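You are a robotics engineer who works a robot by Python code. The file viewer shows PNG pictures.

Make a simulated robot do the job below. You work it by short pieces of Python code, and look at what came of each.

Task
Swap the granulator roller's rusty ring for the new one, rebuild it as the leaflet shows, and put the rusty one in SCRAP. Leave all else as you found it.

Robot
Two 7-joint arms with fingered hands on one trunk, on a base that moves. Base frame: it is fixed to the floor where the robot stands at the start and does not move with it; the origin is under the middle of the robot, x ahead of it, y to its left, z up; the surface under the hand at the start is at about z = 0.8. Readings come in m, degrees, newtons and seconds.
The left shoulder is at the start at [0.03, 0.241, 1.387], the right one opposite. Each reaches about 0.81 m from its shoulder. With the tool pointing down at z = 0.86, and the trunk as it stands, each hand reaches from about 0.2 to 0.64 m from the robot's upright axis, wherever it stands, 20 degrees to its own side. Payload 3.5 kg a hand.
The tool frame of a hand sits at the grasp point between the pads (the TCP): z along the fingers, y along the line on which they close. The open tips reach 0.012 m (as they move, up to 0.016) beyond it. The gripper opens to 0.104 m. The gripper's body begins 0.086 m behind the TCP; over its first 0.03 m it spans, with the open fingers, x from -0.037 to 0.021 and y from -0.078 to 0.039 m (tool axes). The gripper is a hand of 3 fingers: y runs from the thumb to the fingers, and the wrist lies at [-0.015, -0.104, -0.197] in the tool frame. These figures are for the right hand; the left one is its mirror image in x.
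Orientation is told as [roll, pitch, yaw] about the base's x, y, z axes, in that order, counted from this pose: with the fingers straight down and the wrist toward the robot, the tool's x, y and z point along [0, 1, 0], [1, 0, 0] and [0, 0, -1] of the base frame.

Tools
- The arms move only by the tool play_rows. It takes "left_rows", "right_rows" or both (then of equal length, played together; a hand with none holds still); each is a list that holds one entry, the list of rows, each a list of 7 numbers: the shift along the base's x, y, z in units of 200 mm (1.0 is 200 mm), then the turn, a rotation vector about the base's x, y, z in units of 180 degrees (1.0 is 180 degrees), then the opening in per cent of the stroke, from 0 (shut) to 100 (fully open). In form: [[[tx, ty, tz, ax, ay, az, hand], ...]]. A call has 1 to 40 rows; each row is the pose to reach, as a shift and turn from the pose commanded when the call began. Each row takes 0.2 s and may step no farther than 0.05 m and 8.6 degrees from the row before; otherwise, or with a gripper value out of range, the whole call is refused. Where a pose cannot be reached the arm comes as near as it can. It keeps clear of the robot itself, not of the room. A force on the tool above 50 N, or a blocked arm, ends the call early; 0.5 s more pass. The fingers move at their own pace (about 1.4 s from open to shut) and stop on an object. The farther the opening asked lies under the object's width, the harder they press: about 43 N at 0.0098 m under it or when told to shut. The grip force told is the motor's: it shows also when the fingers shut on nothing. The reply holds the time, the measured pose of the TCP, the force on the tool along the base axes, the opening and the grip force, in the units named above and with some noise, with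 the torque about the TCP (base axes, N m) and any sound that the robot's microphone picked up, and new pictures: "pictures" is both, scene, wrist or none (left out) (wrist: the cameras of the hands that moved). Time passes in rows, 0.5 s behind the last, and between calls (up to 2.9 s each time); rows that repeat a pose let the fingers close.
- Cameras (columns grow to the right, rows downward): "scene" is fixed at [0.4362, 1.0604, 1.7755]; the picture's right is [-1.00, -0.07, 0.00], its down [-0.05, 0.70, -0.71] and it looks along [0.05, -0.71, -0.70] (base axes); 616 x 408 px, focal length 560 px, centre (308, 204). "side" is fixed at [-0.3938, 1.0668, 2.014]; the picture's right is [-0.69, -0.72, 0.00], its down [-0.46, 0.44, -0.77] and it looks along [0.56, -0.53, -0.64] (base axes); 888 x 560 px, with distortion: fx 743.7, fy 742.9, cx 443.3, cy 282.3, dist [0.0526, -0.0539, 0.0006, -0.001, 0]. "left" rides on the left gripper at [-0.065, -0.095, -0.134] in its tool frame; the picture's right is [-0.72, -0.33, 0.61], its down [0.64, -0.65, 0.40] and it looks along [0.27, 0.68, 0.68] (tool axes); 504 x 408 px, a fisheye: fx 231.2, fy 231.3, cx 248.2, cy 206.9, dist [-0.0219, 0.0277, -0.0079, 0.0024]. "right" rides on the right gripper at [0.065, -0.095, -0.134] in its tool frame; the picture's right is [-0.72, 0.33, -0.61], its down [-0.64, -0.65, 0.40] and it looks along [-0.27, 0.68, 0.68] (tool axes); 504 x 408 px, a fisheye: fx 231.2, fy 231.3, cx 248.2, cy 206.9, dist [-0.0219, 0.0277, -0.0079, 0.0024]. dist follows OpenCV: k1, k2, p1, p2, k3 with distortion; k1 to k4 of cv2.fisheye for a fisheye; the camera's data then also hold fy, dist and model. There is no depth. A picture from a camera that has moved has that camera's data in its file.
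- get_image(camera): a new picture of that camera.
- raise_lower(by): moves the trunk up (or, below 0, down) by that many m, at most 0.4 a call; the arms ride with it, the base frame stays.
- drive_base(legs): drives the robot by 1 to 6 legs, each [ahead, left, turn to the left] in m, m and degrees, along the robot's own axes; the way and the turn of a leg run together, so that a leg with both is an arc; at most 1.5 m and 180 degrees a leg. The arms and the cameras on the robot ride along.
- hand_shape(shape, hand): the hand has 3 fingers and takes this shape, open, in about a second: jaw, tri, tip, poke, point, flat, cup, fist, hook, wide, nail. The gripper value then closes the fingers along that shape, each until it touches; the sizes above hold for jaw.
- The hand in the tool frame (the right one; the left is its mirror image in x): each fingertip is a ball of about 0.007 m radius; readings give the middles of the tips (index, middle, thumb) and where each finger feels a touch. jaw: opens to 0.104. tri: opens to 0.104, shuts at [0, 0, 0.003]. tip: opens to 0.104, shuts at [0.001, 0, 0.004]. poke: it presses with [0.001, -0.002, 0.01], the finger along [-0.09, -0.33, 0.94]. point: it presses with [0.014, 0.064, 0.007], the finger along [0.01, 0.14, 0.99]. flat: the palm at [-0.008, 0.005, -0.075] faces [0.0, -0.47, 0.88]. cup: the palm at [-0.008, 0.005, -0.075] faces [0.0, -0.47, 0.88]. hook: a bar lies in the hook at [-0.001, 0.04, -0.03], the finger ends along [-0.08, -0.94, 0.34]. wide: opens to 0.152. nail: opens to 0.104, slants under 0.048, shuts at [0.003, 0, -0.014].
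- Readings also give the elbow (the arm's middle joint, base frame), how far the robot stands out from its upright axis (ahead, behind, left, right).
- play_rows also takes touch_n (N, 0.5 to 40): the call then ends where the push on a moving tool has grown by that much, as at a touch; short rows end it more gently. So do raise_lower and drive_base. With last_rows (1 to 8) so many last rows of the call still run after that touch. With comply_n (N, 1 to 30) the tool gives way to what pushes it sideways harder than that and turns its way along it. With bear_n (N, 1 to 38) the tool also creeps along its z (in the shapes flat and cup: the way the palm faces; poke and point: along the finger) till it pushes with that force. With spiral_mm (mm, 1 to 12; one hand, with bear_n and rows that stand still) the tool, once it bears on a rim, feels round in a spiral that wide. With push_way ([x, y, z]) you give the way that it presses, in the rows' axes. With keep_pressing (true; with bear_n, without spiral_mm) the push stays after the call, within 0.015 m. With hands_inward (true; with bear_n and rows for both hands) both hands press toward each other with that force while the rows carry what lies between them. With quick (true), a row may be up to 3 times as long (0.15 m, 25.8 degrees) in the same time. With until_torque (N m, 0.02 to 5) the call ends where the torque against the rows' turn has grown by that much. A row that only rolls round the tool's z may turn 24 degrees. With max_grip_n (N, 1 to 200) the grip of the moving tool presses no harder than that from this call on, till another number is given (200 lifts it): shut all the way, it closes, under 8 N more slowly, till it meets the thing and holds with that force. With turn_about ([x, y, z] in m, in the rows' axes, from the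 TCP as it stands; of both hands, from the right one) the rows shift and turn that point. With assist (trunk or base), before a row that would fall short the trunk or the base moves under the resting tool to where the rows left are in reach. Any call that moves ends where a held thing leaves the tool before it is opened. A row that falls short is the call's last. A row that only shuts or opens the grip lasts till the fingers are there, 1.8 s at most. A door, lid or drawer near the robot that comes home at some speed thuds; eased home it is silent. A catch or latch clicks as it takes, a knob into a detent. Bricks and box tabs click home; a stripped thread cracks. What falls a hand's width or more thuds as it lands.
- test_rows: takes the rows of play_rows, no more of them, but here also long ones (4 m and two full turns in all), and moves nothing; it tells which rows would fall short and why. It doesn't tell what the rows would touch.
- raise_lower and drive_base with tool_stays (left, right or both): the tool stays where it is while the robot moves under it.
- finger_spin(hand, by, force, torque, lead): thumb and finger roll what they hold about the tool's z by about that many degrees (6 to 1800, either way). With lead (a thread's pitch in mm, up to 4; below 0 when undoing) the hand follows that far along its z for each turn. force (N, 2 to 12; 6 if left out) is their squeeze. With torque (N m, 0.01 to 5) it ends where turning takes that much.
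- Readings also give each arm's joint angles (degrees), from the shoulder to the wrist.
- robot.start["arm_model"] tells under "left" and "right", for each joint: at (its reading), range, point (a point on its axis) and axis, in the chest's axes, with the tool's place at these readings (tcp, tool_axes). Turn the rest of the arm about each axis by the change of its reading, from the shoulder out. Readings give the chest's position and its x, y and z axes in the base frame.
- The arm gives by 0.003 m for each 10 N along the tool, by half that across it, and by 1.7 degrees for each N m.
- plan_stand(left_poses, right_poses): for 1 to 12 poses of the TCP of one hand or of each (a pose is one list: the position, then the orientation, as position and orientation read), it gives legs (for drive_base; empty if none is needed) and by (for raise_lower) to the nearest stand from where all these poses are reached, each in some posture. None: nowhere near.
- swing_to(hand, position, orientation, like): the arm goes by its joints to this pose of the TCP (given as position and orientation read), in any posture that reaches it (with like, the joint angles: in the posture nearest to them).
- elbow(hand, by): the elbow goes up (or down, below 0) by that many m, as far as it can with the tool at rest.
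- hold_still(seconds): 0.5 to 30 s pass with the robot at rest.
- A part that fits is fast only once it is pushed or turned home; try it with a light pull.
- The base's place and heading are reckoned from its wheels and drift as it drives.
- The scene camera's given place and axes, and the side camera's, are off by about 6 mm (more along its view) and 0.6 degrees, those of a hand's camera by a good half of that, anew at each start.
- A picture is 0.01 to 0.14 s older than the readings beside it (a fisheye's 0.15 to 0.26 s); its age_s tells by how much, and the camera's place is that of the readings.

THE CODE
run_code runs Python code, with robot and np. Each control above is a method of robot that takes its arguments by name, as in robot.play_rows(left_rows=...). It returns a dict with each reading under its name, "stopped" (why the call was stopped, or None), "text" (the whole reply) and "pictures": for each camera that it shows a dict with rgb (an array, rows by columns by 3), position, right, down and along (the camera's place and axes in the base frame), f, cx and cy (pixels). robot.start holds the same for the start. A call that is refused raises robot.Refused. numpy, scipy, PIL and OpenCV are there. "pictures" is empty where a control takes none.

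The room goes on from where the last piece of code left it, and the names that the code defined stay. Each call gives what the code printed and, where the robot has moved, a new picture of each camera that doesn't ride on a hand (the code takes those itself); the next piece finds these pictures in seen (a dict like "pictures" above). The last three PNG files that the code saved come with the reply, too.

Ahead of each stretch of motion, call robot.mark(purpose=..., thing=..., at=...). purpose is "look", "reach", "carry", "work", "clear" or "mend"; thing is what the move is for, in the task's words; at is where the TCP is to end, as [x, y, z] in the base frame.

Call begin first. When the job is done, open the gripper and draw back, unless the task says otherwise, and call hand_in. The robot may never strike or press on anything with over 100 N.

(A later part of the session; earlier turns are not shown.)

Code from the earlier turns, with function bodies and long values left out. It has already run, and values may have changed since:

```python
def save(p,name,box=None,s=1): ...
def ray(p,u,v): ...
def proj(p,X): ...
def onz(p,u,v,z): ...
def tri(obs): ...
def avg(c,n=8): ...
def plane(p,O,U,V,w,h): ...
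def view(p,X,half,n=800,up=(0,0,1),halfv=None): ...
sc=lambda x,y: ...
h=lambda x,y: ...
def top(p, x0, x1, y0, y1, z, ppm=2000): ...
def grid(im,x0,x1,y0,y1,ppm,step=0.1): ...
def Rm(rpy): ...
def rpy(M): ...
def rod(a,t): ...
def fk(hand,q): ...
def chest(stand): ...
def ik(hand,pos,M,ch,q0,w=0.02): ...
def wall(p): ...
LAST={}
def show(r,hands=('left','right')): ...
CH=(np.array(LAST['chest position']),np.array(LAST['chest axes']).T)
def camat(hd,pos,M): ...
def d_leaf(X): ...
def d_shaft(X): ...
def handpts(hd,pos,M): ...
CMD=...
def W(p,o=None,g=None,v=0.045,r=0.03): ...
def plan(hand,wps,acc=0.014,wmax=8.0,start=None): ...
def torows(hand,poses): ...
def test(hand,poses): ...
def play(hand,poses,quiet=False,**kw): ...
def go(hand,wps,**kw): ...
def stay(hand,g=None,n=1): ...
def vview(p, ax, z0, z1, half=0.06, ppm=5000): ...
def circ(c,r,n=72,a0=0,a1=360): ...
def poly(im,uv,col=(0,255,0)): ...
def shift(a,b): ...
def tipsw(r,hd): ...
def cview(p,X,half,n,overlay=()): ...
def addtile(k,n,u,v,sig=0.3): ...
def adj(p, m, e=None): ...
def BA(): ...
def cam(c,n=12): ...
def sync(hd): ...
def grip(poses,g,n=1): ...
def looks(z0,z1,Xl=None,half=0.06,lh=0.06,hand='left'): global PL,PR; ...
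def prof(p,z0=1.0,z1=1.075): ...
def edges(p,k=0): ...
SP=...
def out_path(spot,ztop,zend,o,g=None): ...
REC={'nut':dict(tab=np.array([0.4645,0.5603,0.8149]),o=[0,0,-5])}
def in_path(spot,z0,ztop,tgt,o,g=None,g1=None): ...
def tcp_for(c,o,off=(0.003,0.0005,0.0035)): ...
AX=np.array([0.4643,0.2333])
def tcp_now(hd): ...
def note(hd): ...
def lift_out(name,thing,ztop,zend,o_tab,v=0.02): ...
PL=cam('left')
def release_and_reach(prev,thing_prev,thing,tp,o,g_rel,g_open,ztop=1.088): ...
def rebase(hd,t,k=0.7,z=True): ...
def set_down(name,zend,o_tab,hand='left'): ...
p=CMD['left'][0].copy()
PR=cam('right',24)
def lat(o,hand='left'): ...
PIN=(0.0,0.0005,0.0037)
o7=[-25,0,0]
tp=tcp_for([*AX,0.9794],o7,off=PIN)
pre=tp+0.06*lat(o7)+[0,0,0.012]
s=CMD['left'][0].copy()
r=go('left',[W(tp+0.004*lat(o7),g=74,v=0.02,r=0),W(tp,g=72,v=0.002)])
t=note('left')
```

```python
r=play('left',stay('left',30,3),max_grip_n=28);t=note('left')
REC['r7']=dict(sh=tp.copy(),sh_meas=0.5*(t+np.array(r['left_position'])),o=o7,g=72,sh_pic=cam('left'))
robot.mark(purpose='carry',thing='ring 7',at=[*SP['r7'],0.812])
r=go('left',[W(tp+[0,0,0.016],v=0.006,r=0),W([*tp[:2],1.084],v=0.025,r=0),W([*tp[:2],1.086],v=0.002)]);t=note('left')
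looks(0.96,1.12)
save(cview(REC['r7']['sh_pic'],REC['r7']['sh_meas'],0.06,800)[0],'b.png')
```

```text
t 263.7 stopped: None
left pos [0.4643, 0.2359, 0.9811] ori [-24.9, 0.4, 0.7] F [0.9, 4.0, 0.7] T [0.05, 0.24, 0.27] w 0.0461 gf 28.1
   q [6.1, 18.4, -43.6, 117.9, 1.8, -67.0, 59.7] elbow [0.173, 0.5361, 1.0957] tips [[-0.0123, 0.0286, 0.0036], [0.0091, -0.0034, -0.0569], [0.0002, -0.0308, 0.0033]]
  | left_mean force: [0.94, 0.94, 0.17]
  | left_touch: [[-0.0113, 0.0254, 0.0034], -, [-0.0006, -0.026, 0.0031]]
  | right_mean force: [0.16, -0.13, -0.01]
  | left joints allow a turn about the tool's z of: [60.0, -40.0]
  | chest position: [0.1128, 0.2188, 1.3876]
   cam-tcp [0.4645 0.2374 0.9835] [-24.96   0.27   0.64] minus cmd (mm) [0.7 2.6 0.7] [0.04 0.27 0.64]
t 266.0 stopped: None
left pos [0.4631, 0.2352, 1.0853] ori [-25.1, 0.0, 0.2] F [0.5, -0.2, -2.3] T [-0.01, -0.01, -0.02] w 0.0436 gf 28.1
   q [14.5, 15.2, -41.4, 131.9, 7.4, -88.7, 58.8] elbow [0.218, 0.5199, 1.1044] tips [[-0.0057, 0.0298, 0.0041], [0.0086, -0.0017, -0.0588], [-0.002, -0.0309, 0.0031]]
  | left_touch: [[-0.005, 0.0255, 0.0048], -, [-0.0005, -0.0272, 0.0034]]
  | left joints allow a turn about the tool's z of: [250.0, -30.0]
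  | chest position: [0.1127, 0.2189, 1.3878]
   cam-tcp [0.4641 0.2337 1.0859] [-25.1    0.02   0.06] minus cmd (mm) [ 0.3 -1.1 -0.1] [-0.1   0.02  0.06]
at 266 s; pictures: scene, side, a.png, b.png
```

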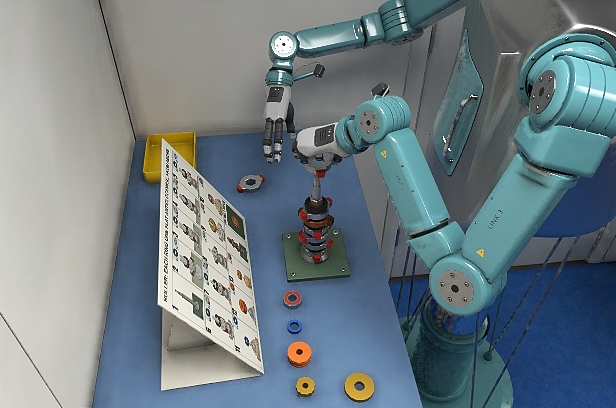

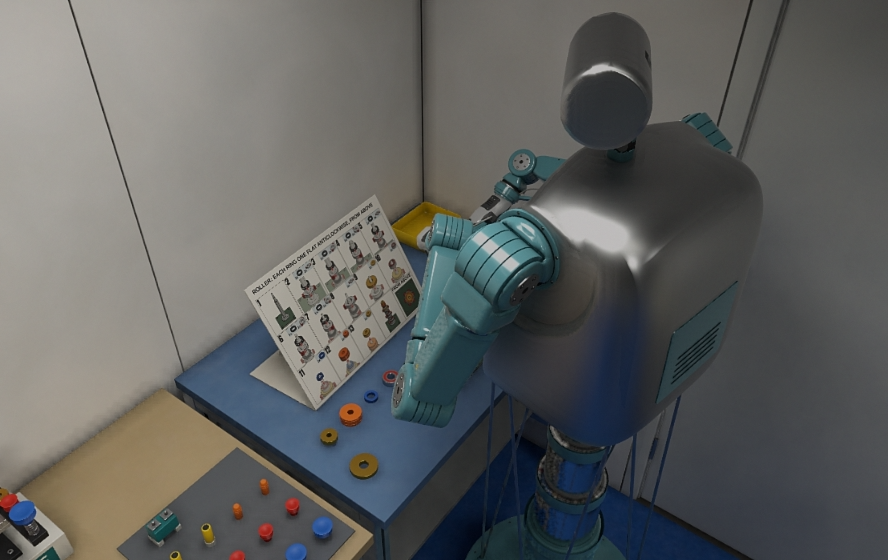

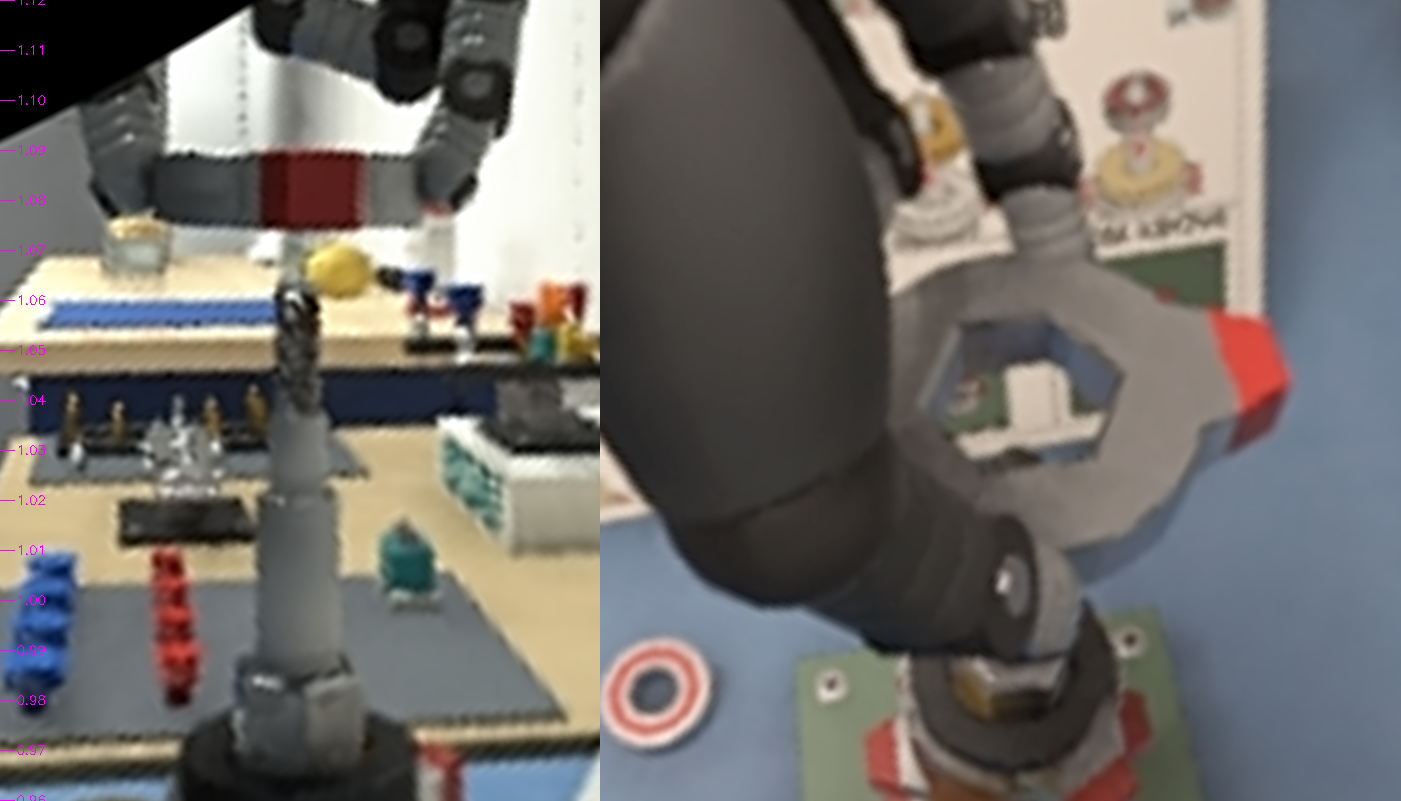

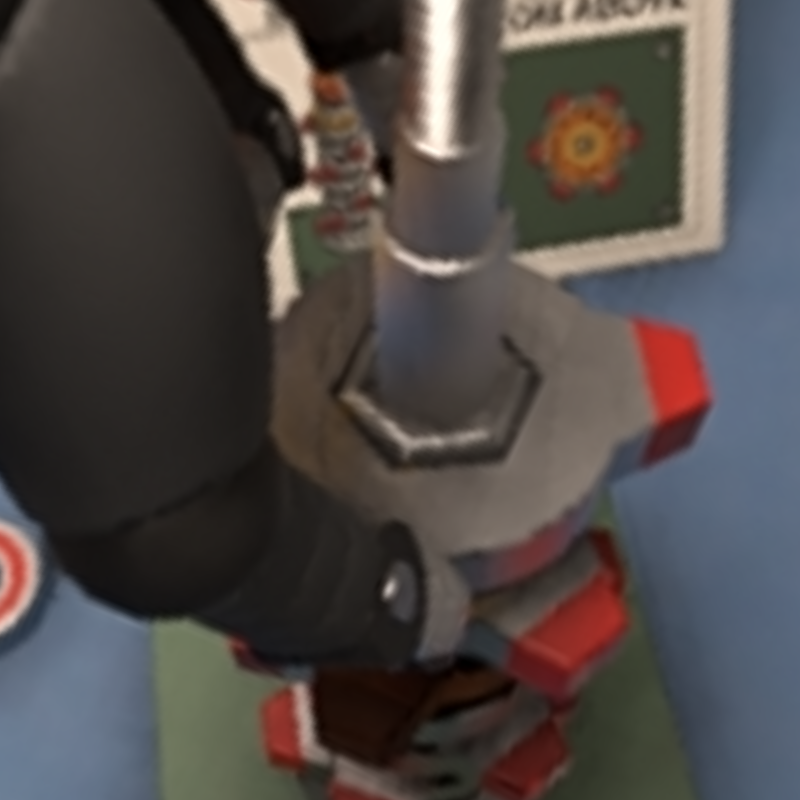

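```python
robot.mark(purpose='carry',thing='ring 7',at=[*SP['r7'],0.811])
r=go('left',out_path(SP['r7'],1.086,0.816,o7),max_grip_n=20);note('left')
assert not r['stopped']
r=set_down('r7',0.811,o7)
save(cview(REC['r7']['tab_pic'],LAST['left_position'],0.06,800)[0],'b.png')
PR=cam('right',24);save(vview(PR,AX,0.89,1.02,ppm=8000)[0],'a.png')
```

```text
t 269.1 stopped: None
left pos [0.3798, 0.4659, 0.8153] ori [-25.1, 0.1, 0.1] F [-0.1, 0.7, -3.2] T [0.01, 0.0, -0.02] w 0.0429 gf 20.3
   q [-16.8, 45.2, -32.0, 94.3, 23.0, -11.5, 45.8] elbow [0.0866, 0.6626, 1.1655] tips [[-0.0015, 0.0286, 0.0041], [0.0086, -0.0017, -0.0588], [-0.0001, -0.0318, 0.0024]]
  | left_touch: [[0.001, 0.0261, 0.0037], -, [0.001, -0.0282, 0.0027]]
  | left joints allow a turn about the tool's z of: [290.0, -90.0]
  | chest position: [0.1126, 0.2191, 1.3877]
   cam-tcp [0.381  0.4661 0.8158] [-25.17   0.13   0.07] minus cmd (mm) [ 1.   1.1 -0.2] [-0.17  0.13  0.07]
touch: True [0.3808, 0.4657, 0.8142] [-0.3, 0.2, -2.5] 0.043 [[0.0009, 0.0254, 0.0039], None, [-0.0001, -0.028, 0.0032]]
   cam-tcp [0.3817 0.466  0.8147] [-25.16   0.09   0.07] minus cmd (mm) [0.9 0.3 0.5] [-0.06 -0.01 -0.03]
at 270 s; pictures: scene, side, b.png, a.png
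```

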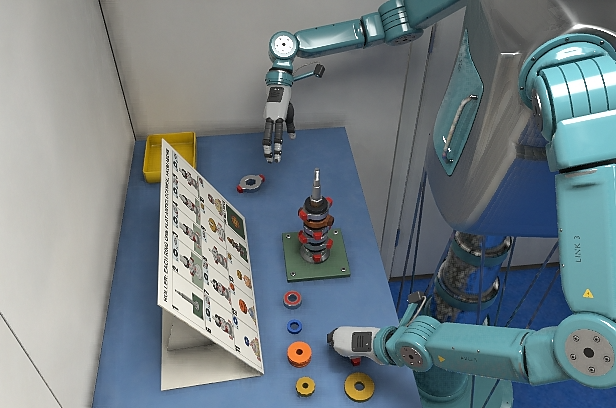

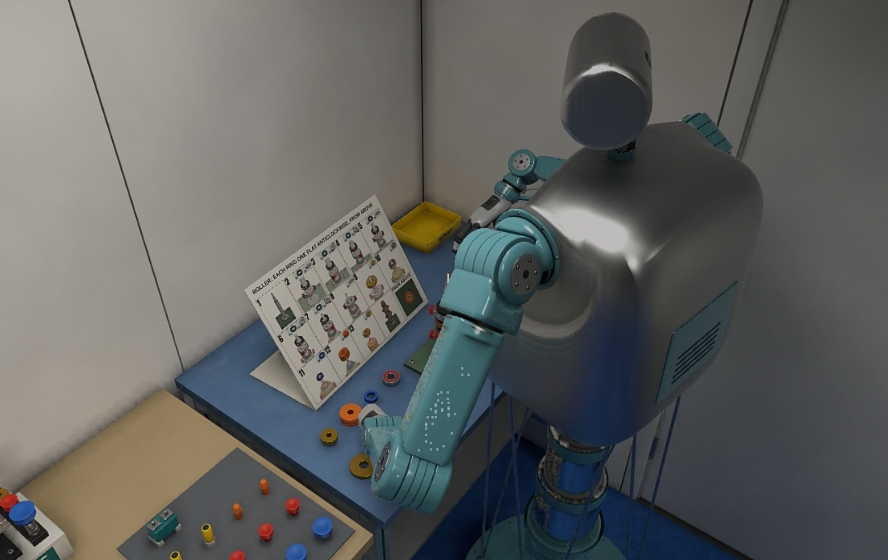

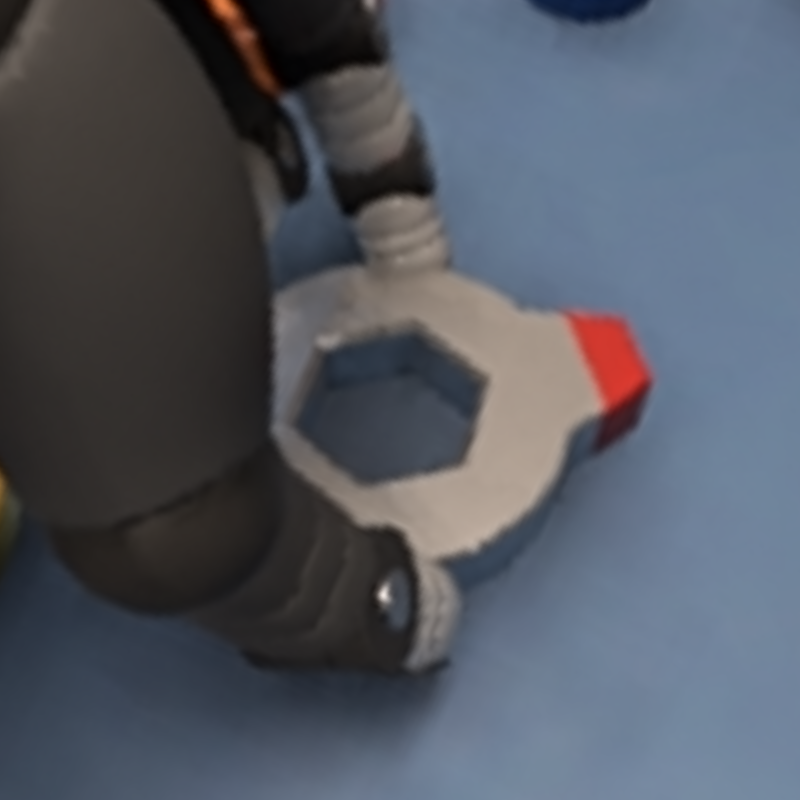

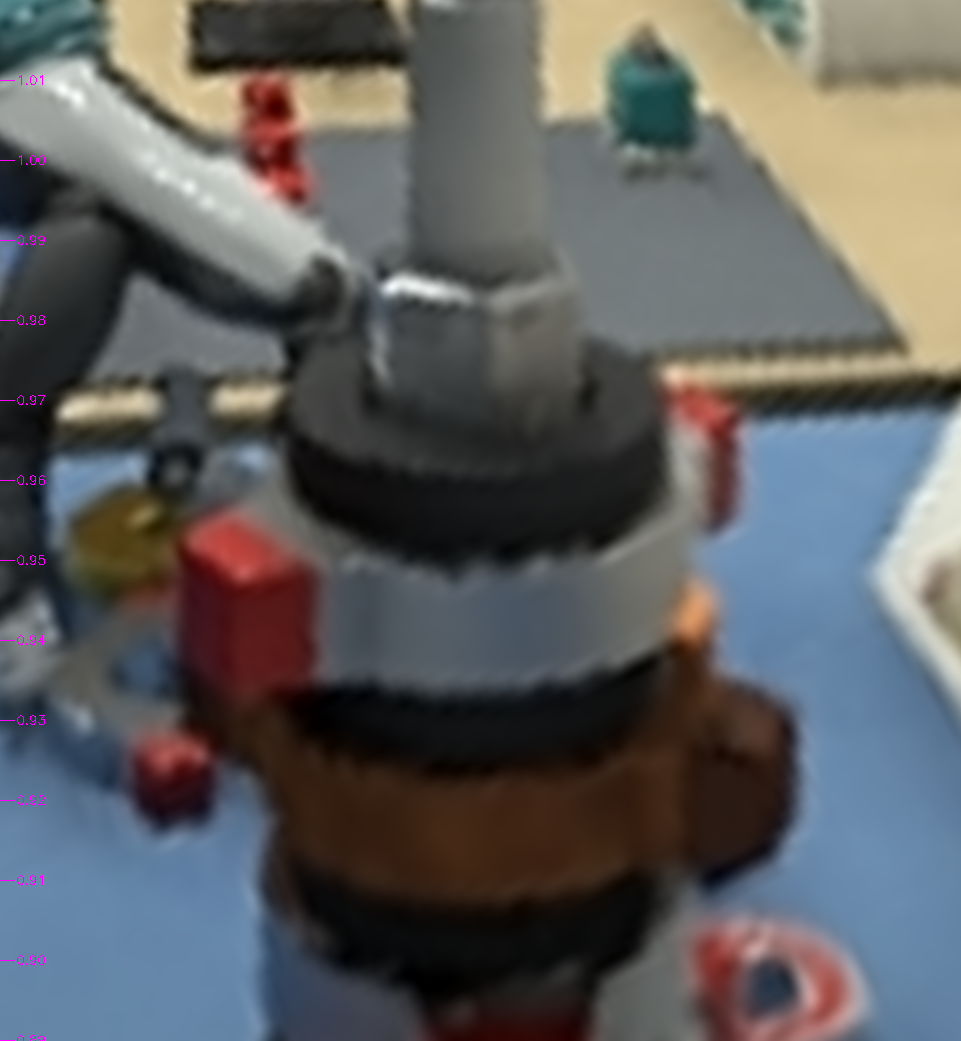

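```python
M=CMD['left'][1].copy()
r=go('left',[W([*SP['r7'],0.807],v=0.002)],touch_n=5)
t=note('left');m=0.5*(t+np.array(r['left_position']));CMD['left'][0]=np.array([*SP['r7'],m[2]]);CMD['left'][1]=M
REC['r7'].update(tab=CMD['left'][0].copy(),tab_meas=m,tab_pic=cam('left'))
p=REC['r7']['tab_pic'];bx=(0.33,0.43,0.415,0.515)
save(np.hstack([cview(p,LAST['left_position'],0.06,800)[0],grid(top(p,*bx,0.8145,8000),*bx,8000,0.02)[:800]]),'b.png')
```

```text
t 271.5 stopped: stopped in row 4 (left hand): the force on the tool changed by as much as was asked; the commanded pose now lies on the row's line, as far along as the tool got
left pos [0.3809, 0.4651, 0.8136] ori [-25.1, 0.0, 0.1] F [1.4, 0.0, 0.0] T [0.02, -0.09, 0.01] w 0.0434 gf 20.0
   q [-16.5, 44.8, -32.1, 93.8, 22.9, -11.4, 45.5] elbow [0.0863, 0.6612, 1.1667] tips [[-0.0015, 0.0286, 0.0041], [0.0086, -0.0017, -0.0588], [-0.0022, -0.0333, 0.0025]]
  | left_touch: [[-0.0012, 0.0256, 0.0039], -, [-0.0016, -0.0283, 0.0029]]
  | left joints allow a turn about the tool's z of: [290.0, -80.0]
  | chest position: [0.1124, 0.2189, 1.3877]
  | stopped in row 4 (left hand): the force on the tool changed by as much as was asked; the commanded pose now lies on the row's line, as far along as the tool got
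   cam-tcp [0.3815 0.4654 0.8136] [-25.16  -0.01  -0.  ] minus cmd (mm) [ 0.6  0.3 -0. ] [-0.06 -0.01 -0.1 ]
Traceback (most recent call last):
  File "code50", line 7, in <module>
    save(np.hstack([cview(p,LAST['left_position'],0.06,800)[0],grid(top(p,*bx,0.8145,8000),*bx,8000,0.02)[:800]]),'b.png')
         ~~~~~~~~~^^^^^^^^^^^^^^^^^^^^^^^^^^^^^^^^^^^^^^^^^^^^^^^^^^^^^^^^^^^^^^^^^^^^^^^^^^^^^^^^^^^^^^^^^^^^^^^
ValueError: all the input array dimensions except for the concatenation axis must match exactly, but along dimension 0, the array at index 0 has size 800 and the array at index 1 has size 799
at 271 s; pictures: scene, side
```

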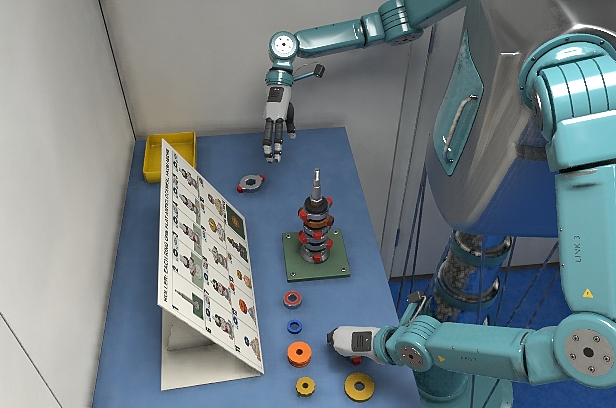

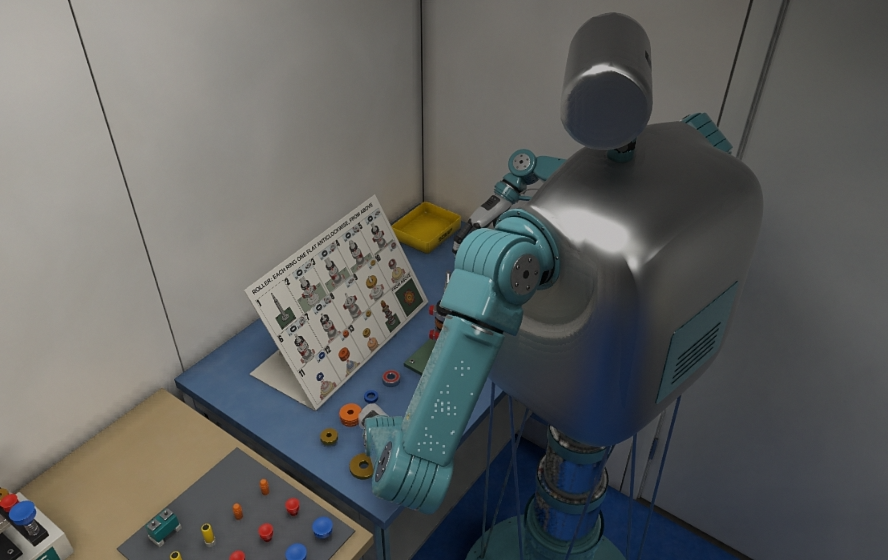

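```python
def topc(p,c,z,half=0.05,n=701):
    im=np.ascontiguousarray(plane(p,[c[0]+half,c[1]+half,z],[0,-2*half,0],[-2*half,0,0],n,n).astype(np.uint8));s=(n-1)/(2*half)
    def to(X):
        X=np.atleast_2d(X);Dd=X-p['position'];Y=p['position']+Dd*((z-p['position'][2])/Dd[:,2:3])
        return np.stack([(c[1]+half-Y[:,1])*s,(c[0]+half-Y[:,0])*s],1)
    return im,to
def gam(im,g=0.75): return (255*(np.clip(im,0,255)/255.)**g).astype(np.uint8)
a=topc(REC['r7']['sh_pic'],AX,0.9865)[0];b=topc(REC['r7']['tab_pic'],SP['r7'],0.8148)[0];c=topc(PR,[0.6431,0.0066],0.8148)[0]
save(np.hstack([gam(a),gam(b)]),'a.png');save(c,'b.png')
```

```text
at 271 s; pictures: a.png, b.png
```

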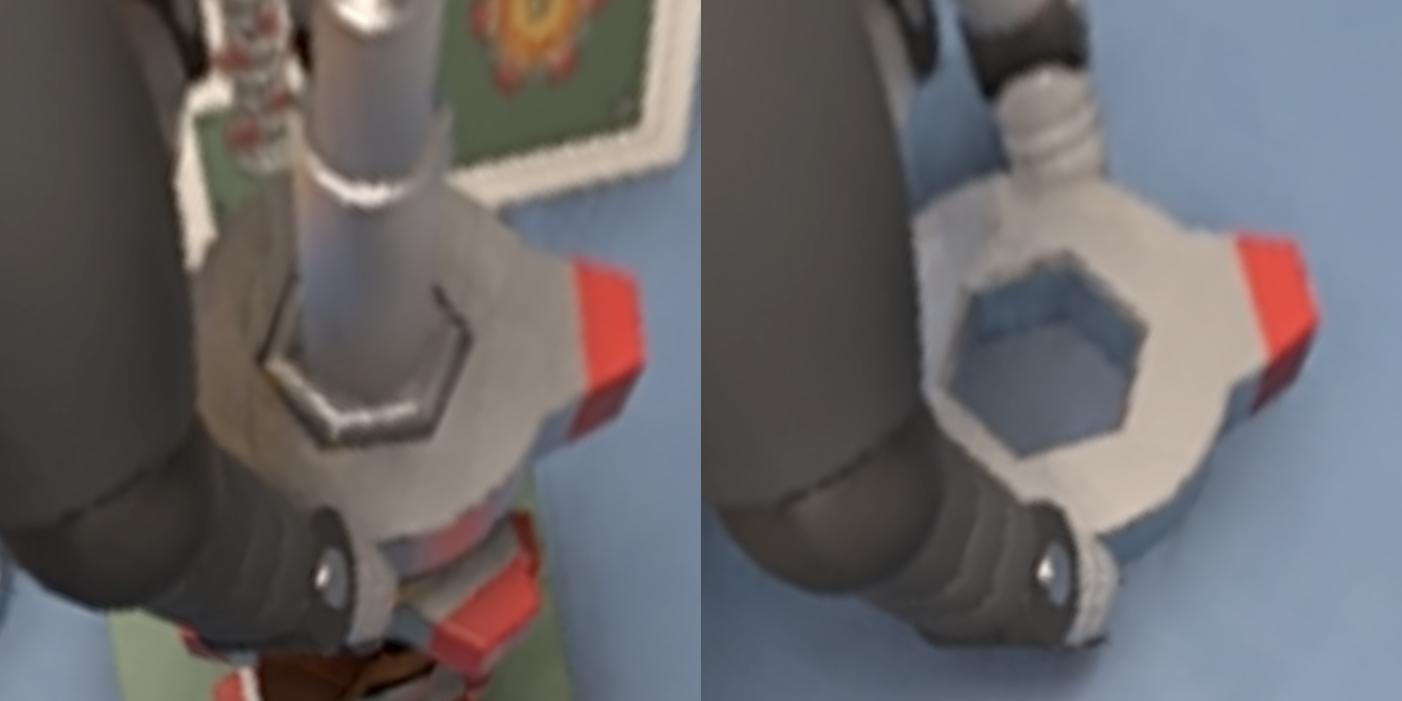

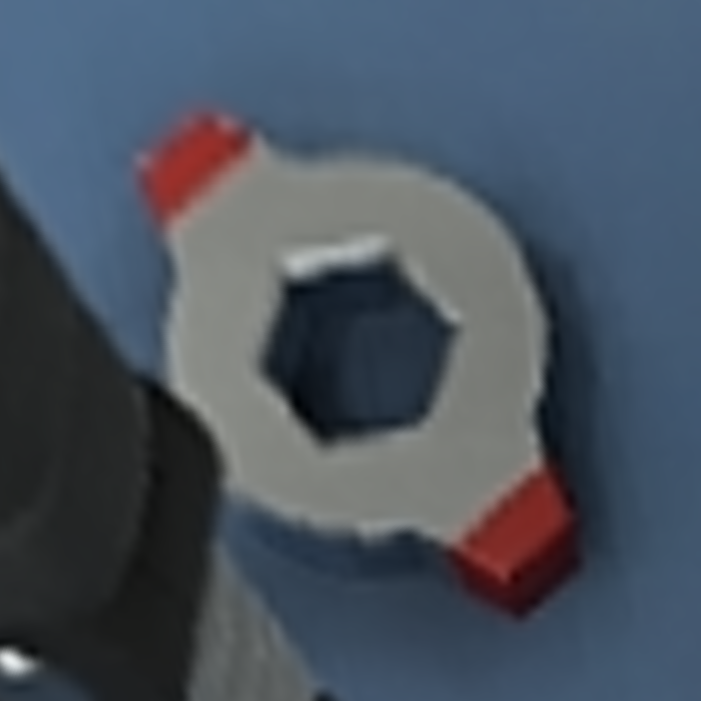

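```python
o6=[-25,0,-42];tp=tcp_for([*AX,0.9553],o6,off=PIN);pre=tp+0.06*lat(o6)+[0,0,0.012]
s=CMD['left'][0].copy()
robot.mark(purpose='clear',thing='ring 7',at=list(s+[0,0,0.05]))
play('left',stay('left',68,1),quiet=True);REC['r7']['rel_pic']=cam('left')
robot.mark(purpose='reach',thing='ring 6 with its spacer',at=list(tp))
pl=plan('left',[W(s+[0,0,0.05],r=0.035),W(pre,o6,74,r=0.03),W(tp+0.004*lat(o6),g=72,v=0.02,r=0),W(tp,g=72,v=0.002)])
for p_,M_,g_ in pl:
    hp=[p_+M_@np.array(v) for v in [(0,0.046,0.004),(0,-0.046,0.004)]];print(p_,[round(d_shaft(x),3) for x in hp])
r=play('left',pl);t=note('left')
looks(0.91,1.08)
```

```text
[0.38   0.465  0.8205] [np.float64(0.233), np.float64(0.264)]
[0.38   0.4649 0.8412] [np.float64(0.233), np.float64(0.264)]
[0.3882 0.4528 0.8697] [np.float64(0.218), np.float64(0.252)]
[0.4103 0.4201 0.8895] [np.float64(0.177), np.float64(0.217)]
[0.4328 0.3867 0.9088] [np.float64(0.138), np.float64(0.182)]
[0.4553 0.3533 0.928 ] [np.float64(0.104), np.float64(0.147)]
[0.4778 0.3199 0.9473] [np.float64(0.079), np.float64(0.113)]
[0.495  0.2925 0.9624] [np.float64(0.072), np.float64(0.087)]
[0.4955 0.2734 0.9666] [np.float64(0.065), np.float64(0.07)]
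[0.4849 0.257  0.9642] [np.float64(0.054), np.float64(0.055)]
[0.4726 0.2433 0.9602] [np.float64(0.047), np.float64(0.048)]
[0.4675 0.2376 0.9587] [np.float64(0.046), np.float64(0.047)]
[0.4662 0.2362 0.9587] [np.float64(0.046), np.float64(0.047)]
[0.465  0.2348 0.9587] [np.float64(0.046), np.float64(0.047)]
t 276.1 stopped: None
left pos [0.465, 0.235, 0.9562] ori [-25.1, 0.2, -41.8] F [0.4, 0.6, 0.3] T [0.0, 0.02, 0.0] w 0.0772 gf 0.0
   q [32.9, 32.1, -63.1, 99.4, 56.5, -45.6, 16.9] elbow [0.2859, 0.5965, 1.1626] tips [[-0.0001, 0.0444, 0.0039], [0.0084, -0.0042, -0.0465], [0.001, -0.0453, 0.0032]]
  | left joints allow a turn about the tool's z of: [110.0, -190.0]
  | chest position: [0.1125, 0.2189, 1.3877]
   cam-tcp [0.4659 0.2363 0.9568] [-25.11   0.29 -42.02] minus cmd (mm) [ 0.9  1.5 -1.9] [-0.11  0.29 -0.02]
at 276 s; pictures: scene, side, a.png
```

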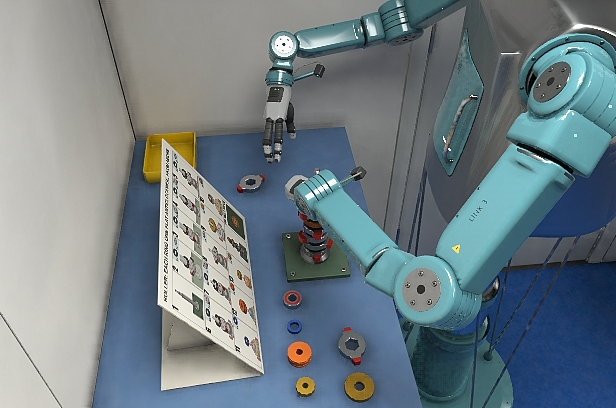

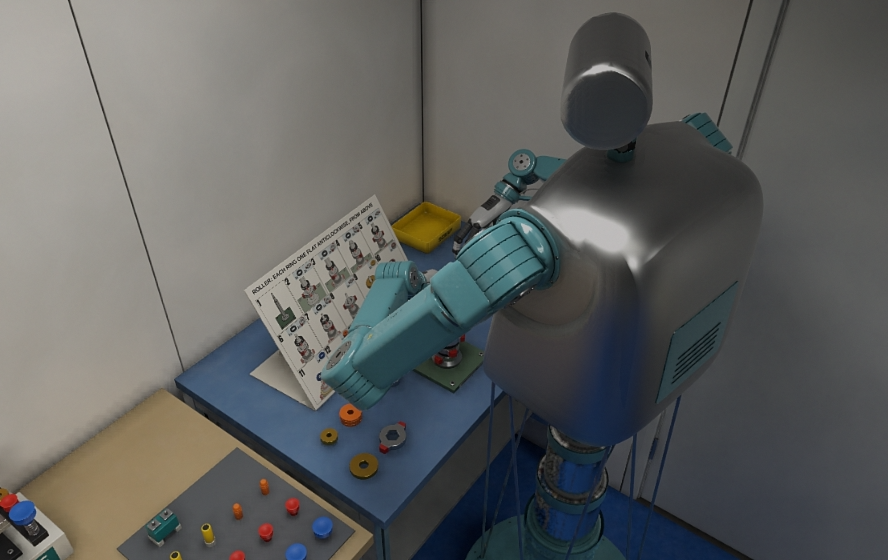

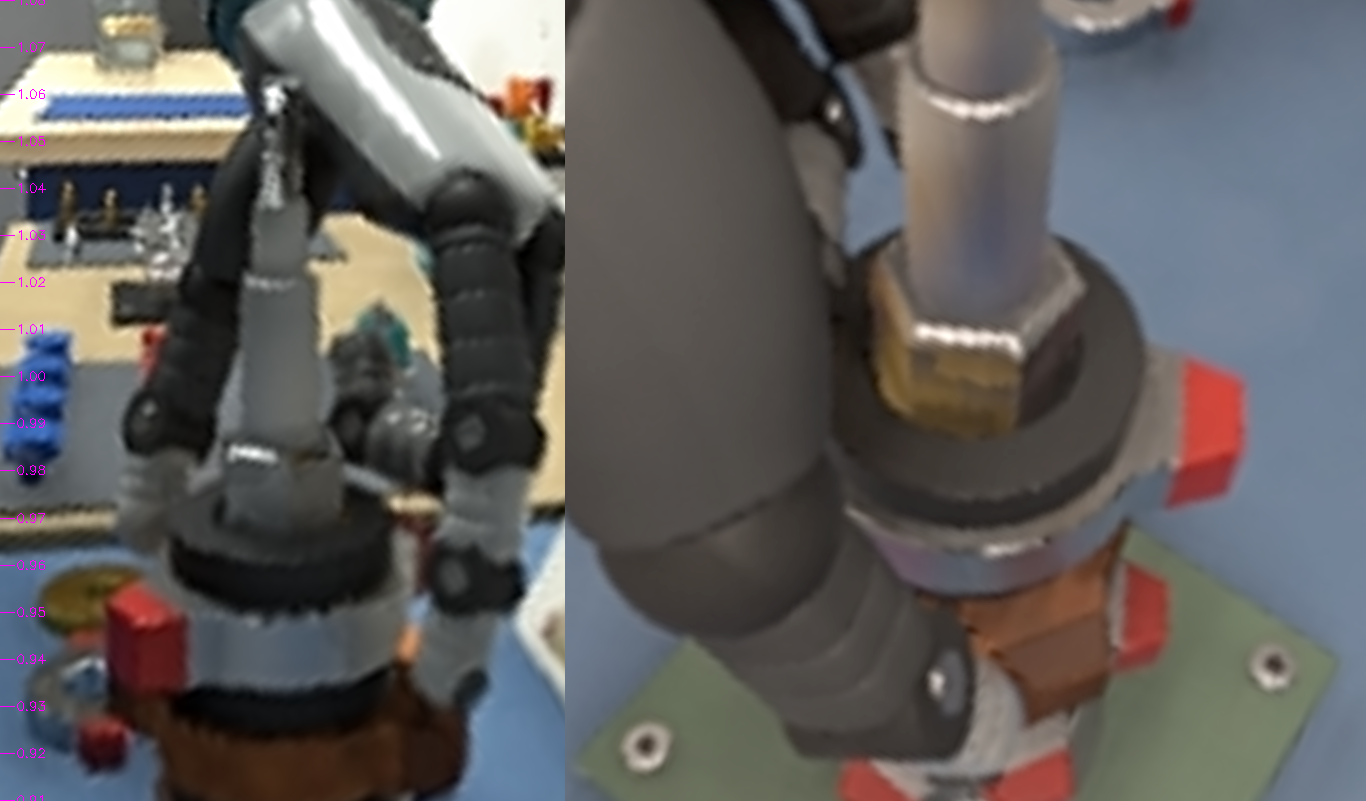

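```python
rebase('left',t,k=0.9)
pl=grip(plan('left',[W(tp,o6,66,v=0.003)]),34,3)
r=play('left',pl,max_grip_n=17);t=note('left')
REC['r6']=dict(sh=tp.copy(),sh_meas=0.5*(t+np.array(r['left_position'])),o=o6,g=72,sh_pic=cam('left'))
looks(0.91,1.08)
```

```text
rebase mm [ 0.4  0.8 -1.9]
t 278.2 stopped: None
left pos [0.4645, 0.2347, 0.9581] ori [-25.1, 0.2, -41.8] F [2.1, -1.3, 0.5] T [0.06, 0.0, 0.01] w 0.0472 gf 16.6
   q [32.9, 32.1, -63.0, 99.9, 56.2, -45.9, 17.4] elbow [0.2859, 0.5965, 1.1626] tips [[-0.0012, 0.0306, 0.0042], [0.0086, -0.0025, -0.0554], [-0.0003, -0.0306, 0.0039]]
  | left_mean force: [1.99, -1.46, 0.23]
  | left_touch: [[0.0006, 0.027, 0.0032], -, [-0.0002, -0.0262, 0.0027]]
  | right_mean force: [-0.15, -0.1, 0.01]
  | left joints allow a turn about the tool's z of: [120.0, -100.0]
  | chest position: [0.1128, 0.2187, 1.3877]
   cam-tcp [0.4651 0.2344 0.9597] [-25.17   0.31 -41.92] minus cmd (mm) [ 0.1 -0.4  1. ] [-0.17  0.31  0.08]
at 278 s; pictures: scene, side, a.png
```

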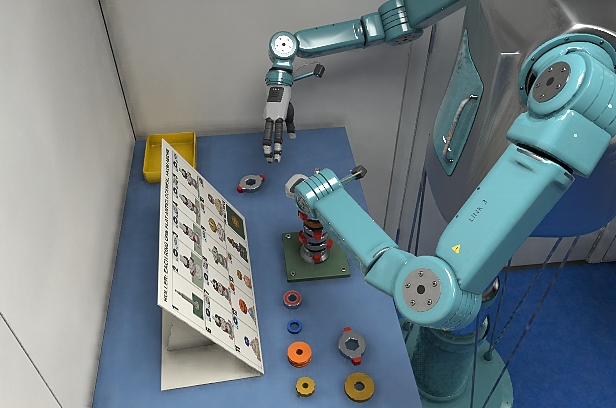

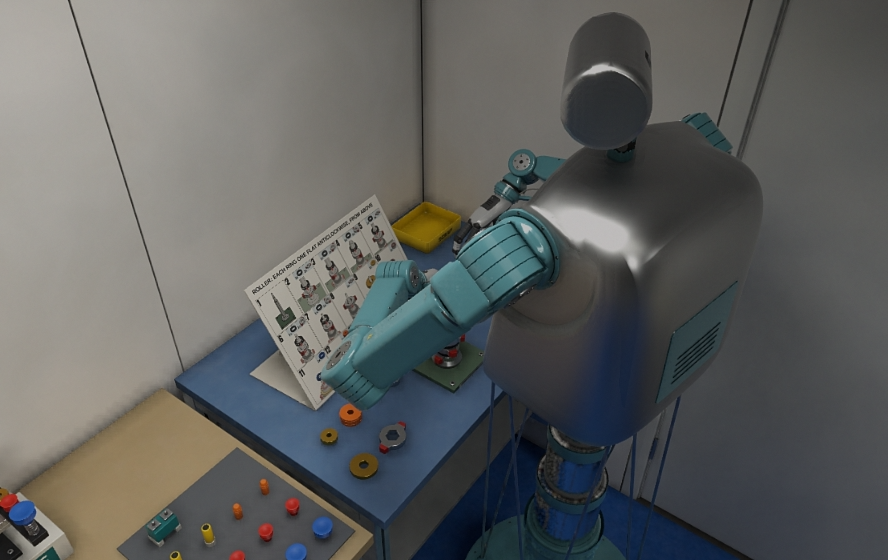

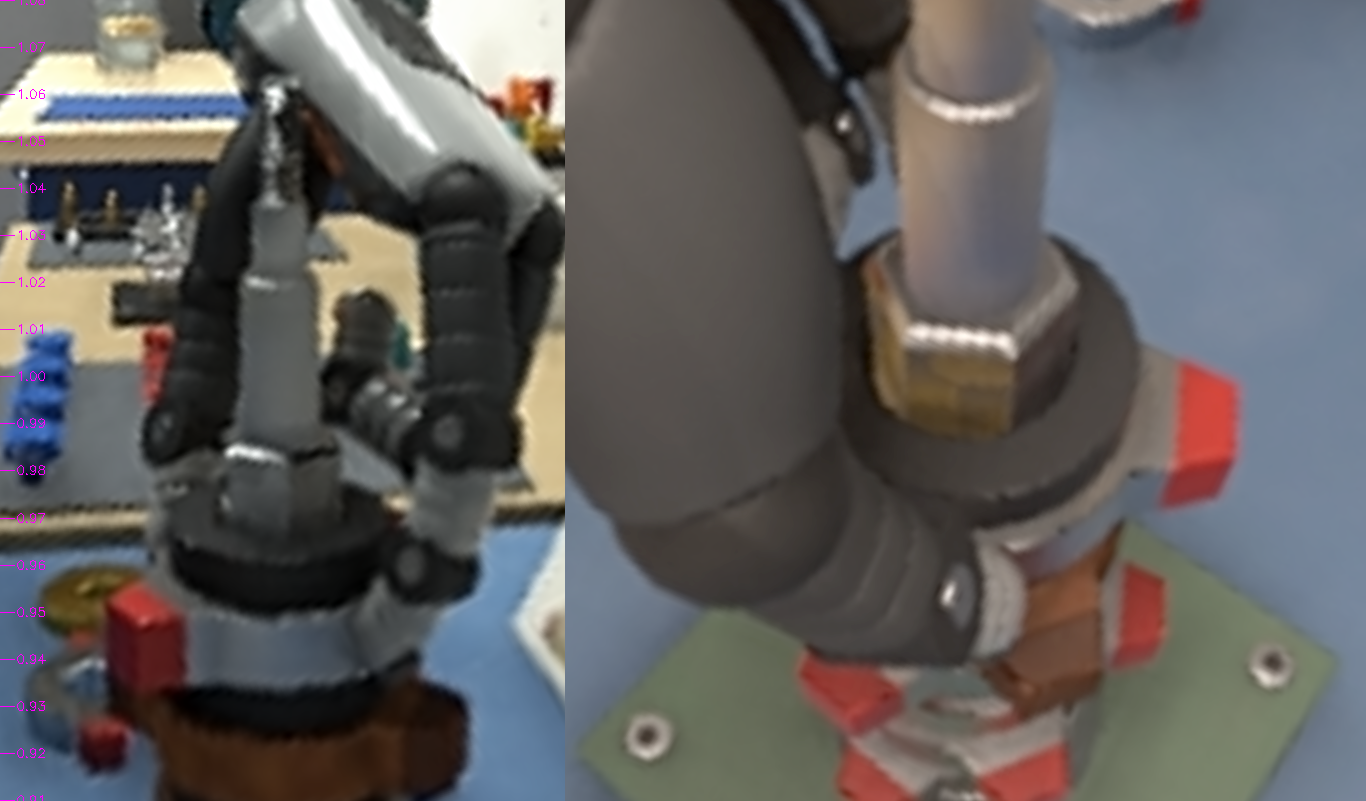

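```python
tq=tp+[0.0005,-0.0004,0]
robot.mark(purpose='carry',thing='ring 6 with its spacer',at=[*SP['r6'],0.811])
r=go('left',[W(tq+[0,0,0.004],v=0.004,r=0),W(tq+[0,0,0.04],v=0.009,r=0),W([*tq[:2],1.084],v=0.025,r=0),W([*tq[:2],1.086],v=0.002)]);t=note('left')
looks(0.96,1.12);REC['r6']['top_pic']=PL
```

```text
t 280.7 stopped: None
left pos [0.465, 0.2337, 1.0862] ori [-25.1, 0.3, -41.8] F [-0.3, 0.1, -3.4] T [0.03, -0.01, 0.01] w 0.0463 gf 17.4
   q [42.4, 35.0, -56.8, 116.4, 59.8, -62.6, 30.6] elbow [0.3167, 0.6106, 1.1995] tips [[-0.0012, 0.0306, 0.0042], [0.0086, -0.0009, -0.0587], [-0.0008, -0.032, 0.0035]]
  | left_touch: [[-0.0013, 0.0273, 0.004], -, [-0.0017, -0.0268, 0.0027]]
  | left joints allow a turn about the tool's z of: [190.0, -140.0]
  | chest position: [0.1127, 0.219, 1.3877]
   cam-tcp [0.4655 0.2343 1.0873] [-25.11   0.3  -41.98] minus cmd (mm) [-0.  -0.1  1.3] [-0.11  0.3   0.02]
at 281 s; pictures: scene, side, a.png
```

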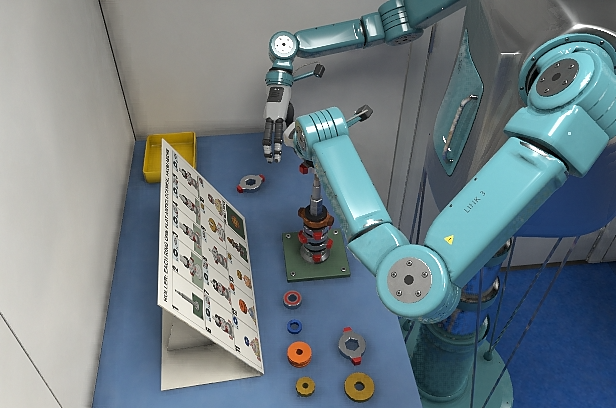

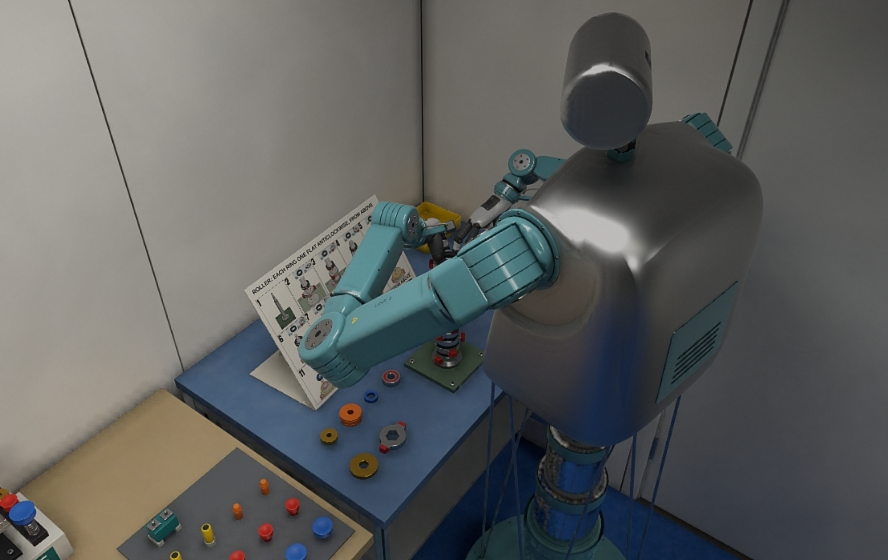

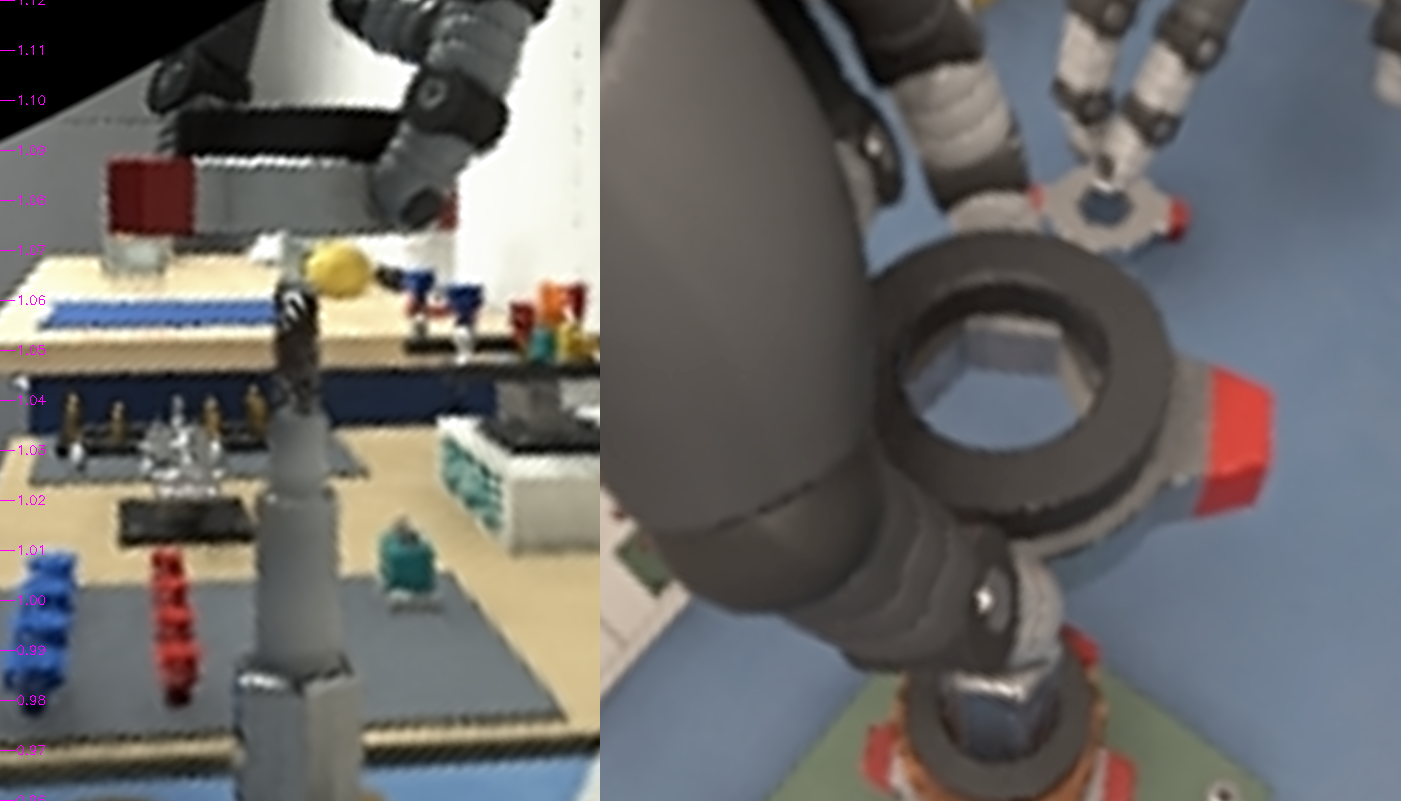

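```python
SP['r6']=np.array([0.392,0.368])
def set_down(name,zend,o_tab,hand='left',tn=5.5):
    spot=SP[name];M=CMD[hand][1].copy()
    r=go(hand,[W([*spot,zend-0.006],v=0.0025)],touch_n=tn,quiet=True)
    print('touch:',bool(r['stopped']),r[hand+'_position'],r[hand+'_wrist_force'],r[hand+'_wrist_torque'],r[hand+'_gripper_width'],r.get(hand+'_touch'))
    t=note(hand);m=0.5*(t+np.array(r[hand+'_position']));CMD[hand][0]=np.array([*spot,m[2]-0.001]);CMD[hand][1]=M
    REC[name].update(tab=CMD[hand][0].copy(),tab_meas=m,o_tab=o_tab,tab_pic=cam(hand));return r
wps=out_path(SP['r6'],1.086,0.8185,o6)
r=play('left',plan('left',wps,acc=0.01));note('left')
assert not r['stopped']
r=set_down('r6',0.8135,o6)
save(cview(REC['r6']['tab_pic'],LAST['left_position'],0.06,800)[0],'b.png')
PR=cam('right',24);save(vview(PR,AX,0.88,1.01,ppm=8000)[0],'a.png')
```

```text
t 283.8 stopped: None
left pos [0.3911, 0.3671, 0.8199] ori [-25.2, 0.2, -41.8] F [-0.5, 0.1, -3.1] T [0.0, -0.01, 0.01] w 0.0457 gf 17.5
   q [16.6, 43.6, -63.5, 84.3, 88.9, -25.0, -29.8] elbow [0.2048, 0.6503, 1.1624] tips [[-0.0012, 0.0306, 0.0042], [0.0086, -0.0009, -0.0587], [-0.0001, -0.032, 0.0026]]
  | left_touch: [[-0.0008, 0.0263, 0.004], -, [0.0006, -0.0267, 0.0028]]
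  | left joints allow a turn about the tool's z of: [90.0, 0.0]
  | chest position: [0.1127, 0.219, 1.3877]
   cam-tcp [0.3922 0.3672 0.821 ] [-25.26   0.15 -41.9 ] minus cmd (mm) [ 0.2 -0.8  2.5] [-0.26  0.15  0.1 ]
touch: True [0.3915, 0.3667, 0.8118] [0.9, 0.1, -1.4] [0.01, -0.03, 0.0] 0.0456 [[-0.0009, 0.025, 0.0047], None, [-0.0004, -0.0272, 0.0037]]
   cam-tcp [0.3935 0.3669 0.814 ] [-25.15   0.21 -41.97] minus cmd (mm) [2.  0.2 2.2] [-0.15 -0.09  0.03]
at 285 s; pictures: scene, side, b.png, a.png
```

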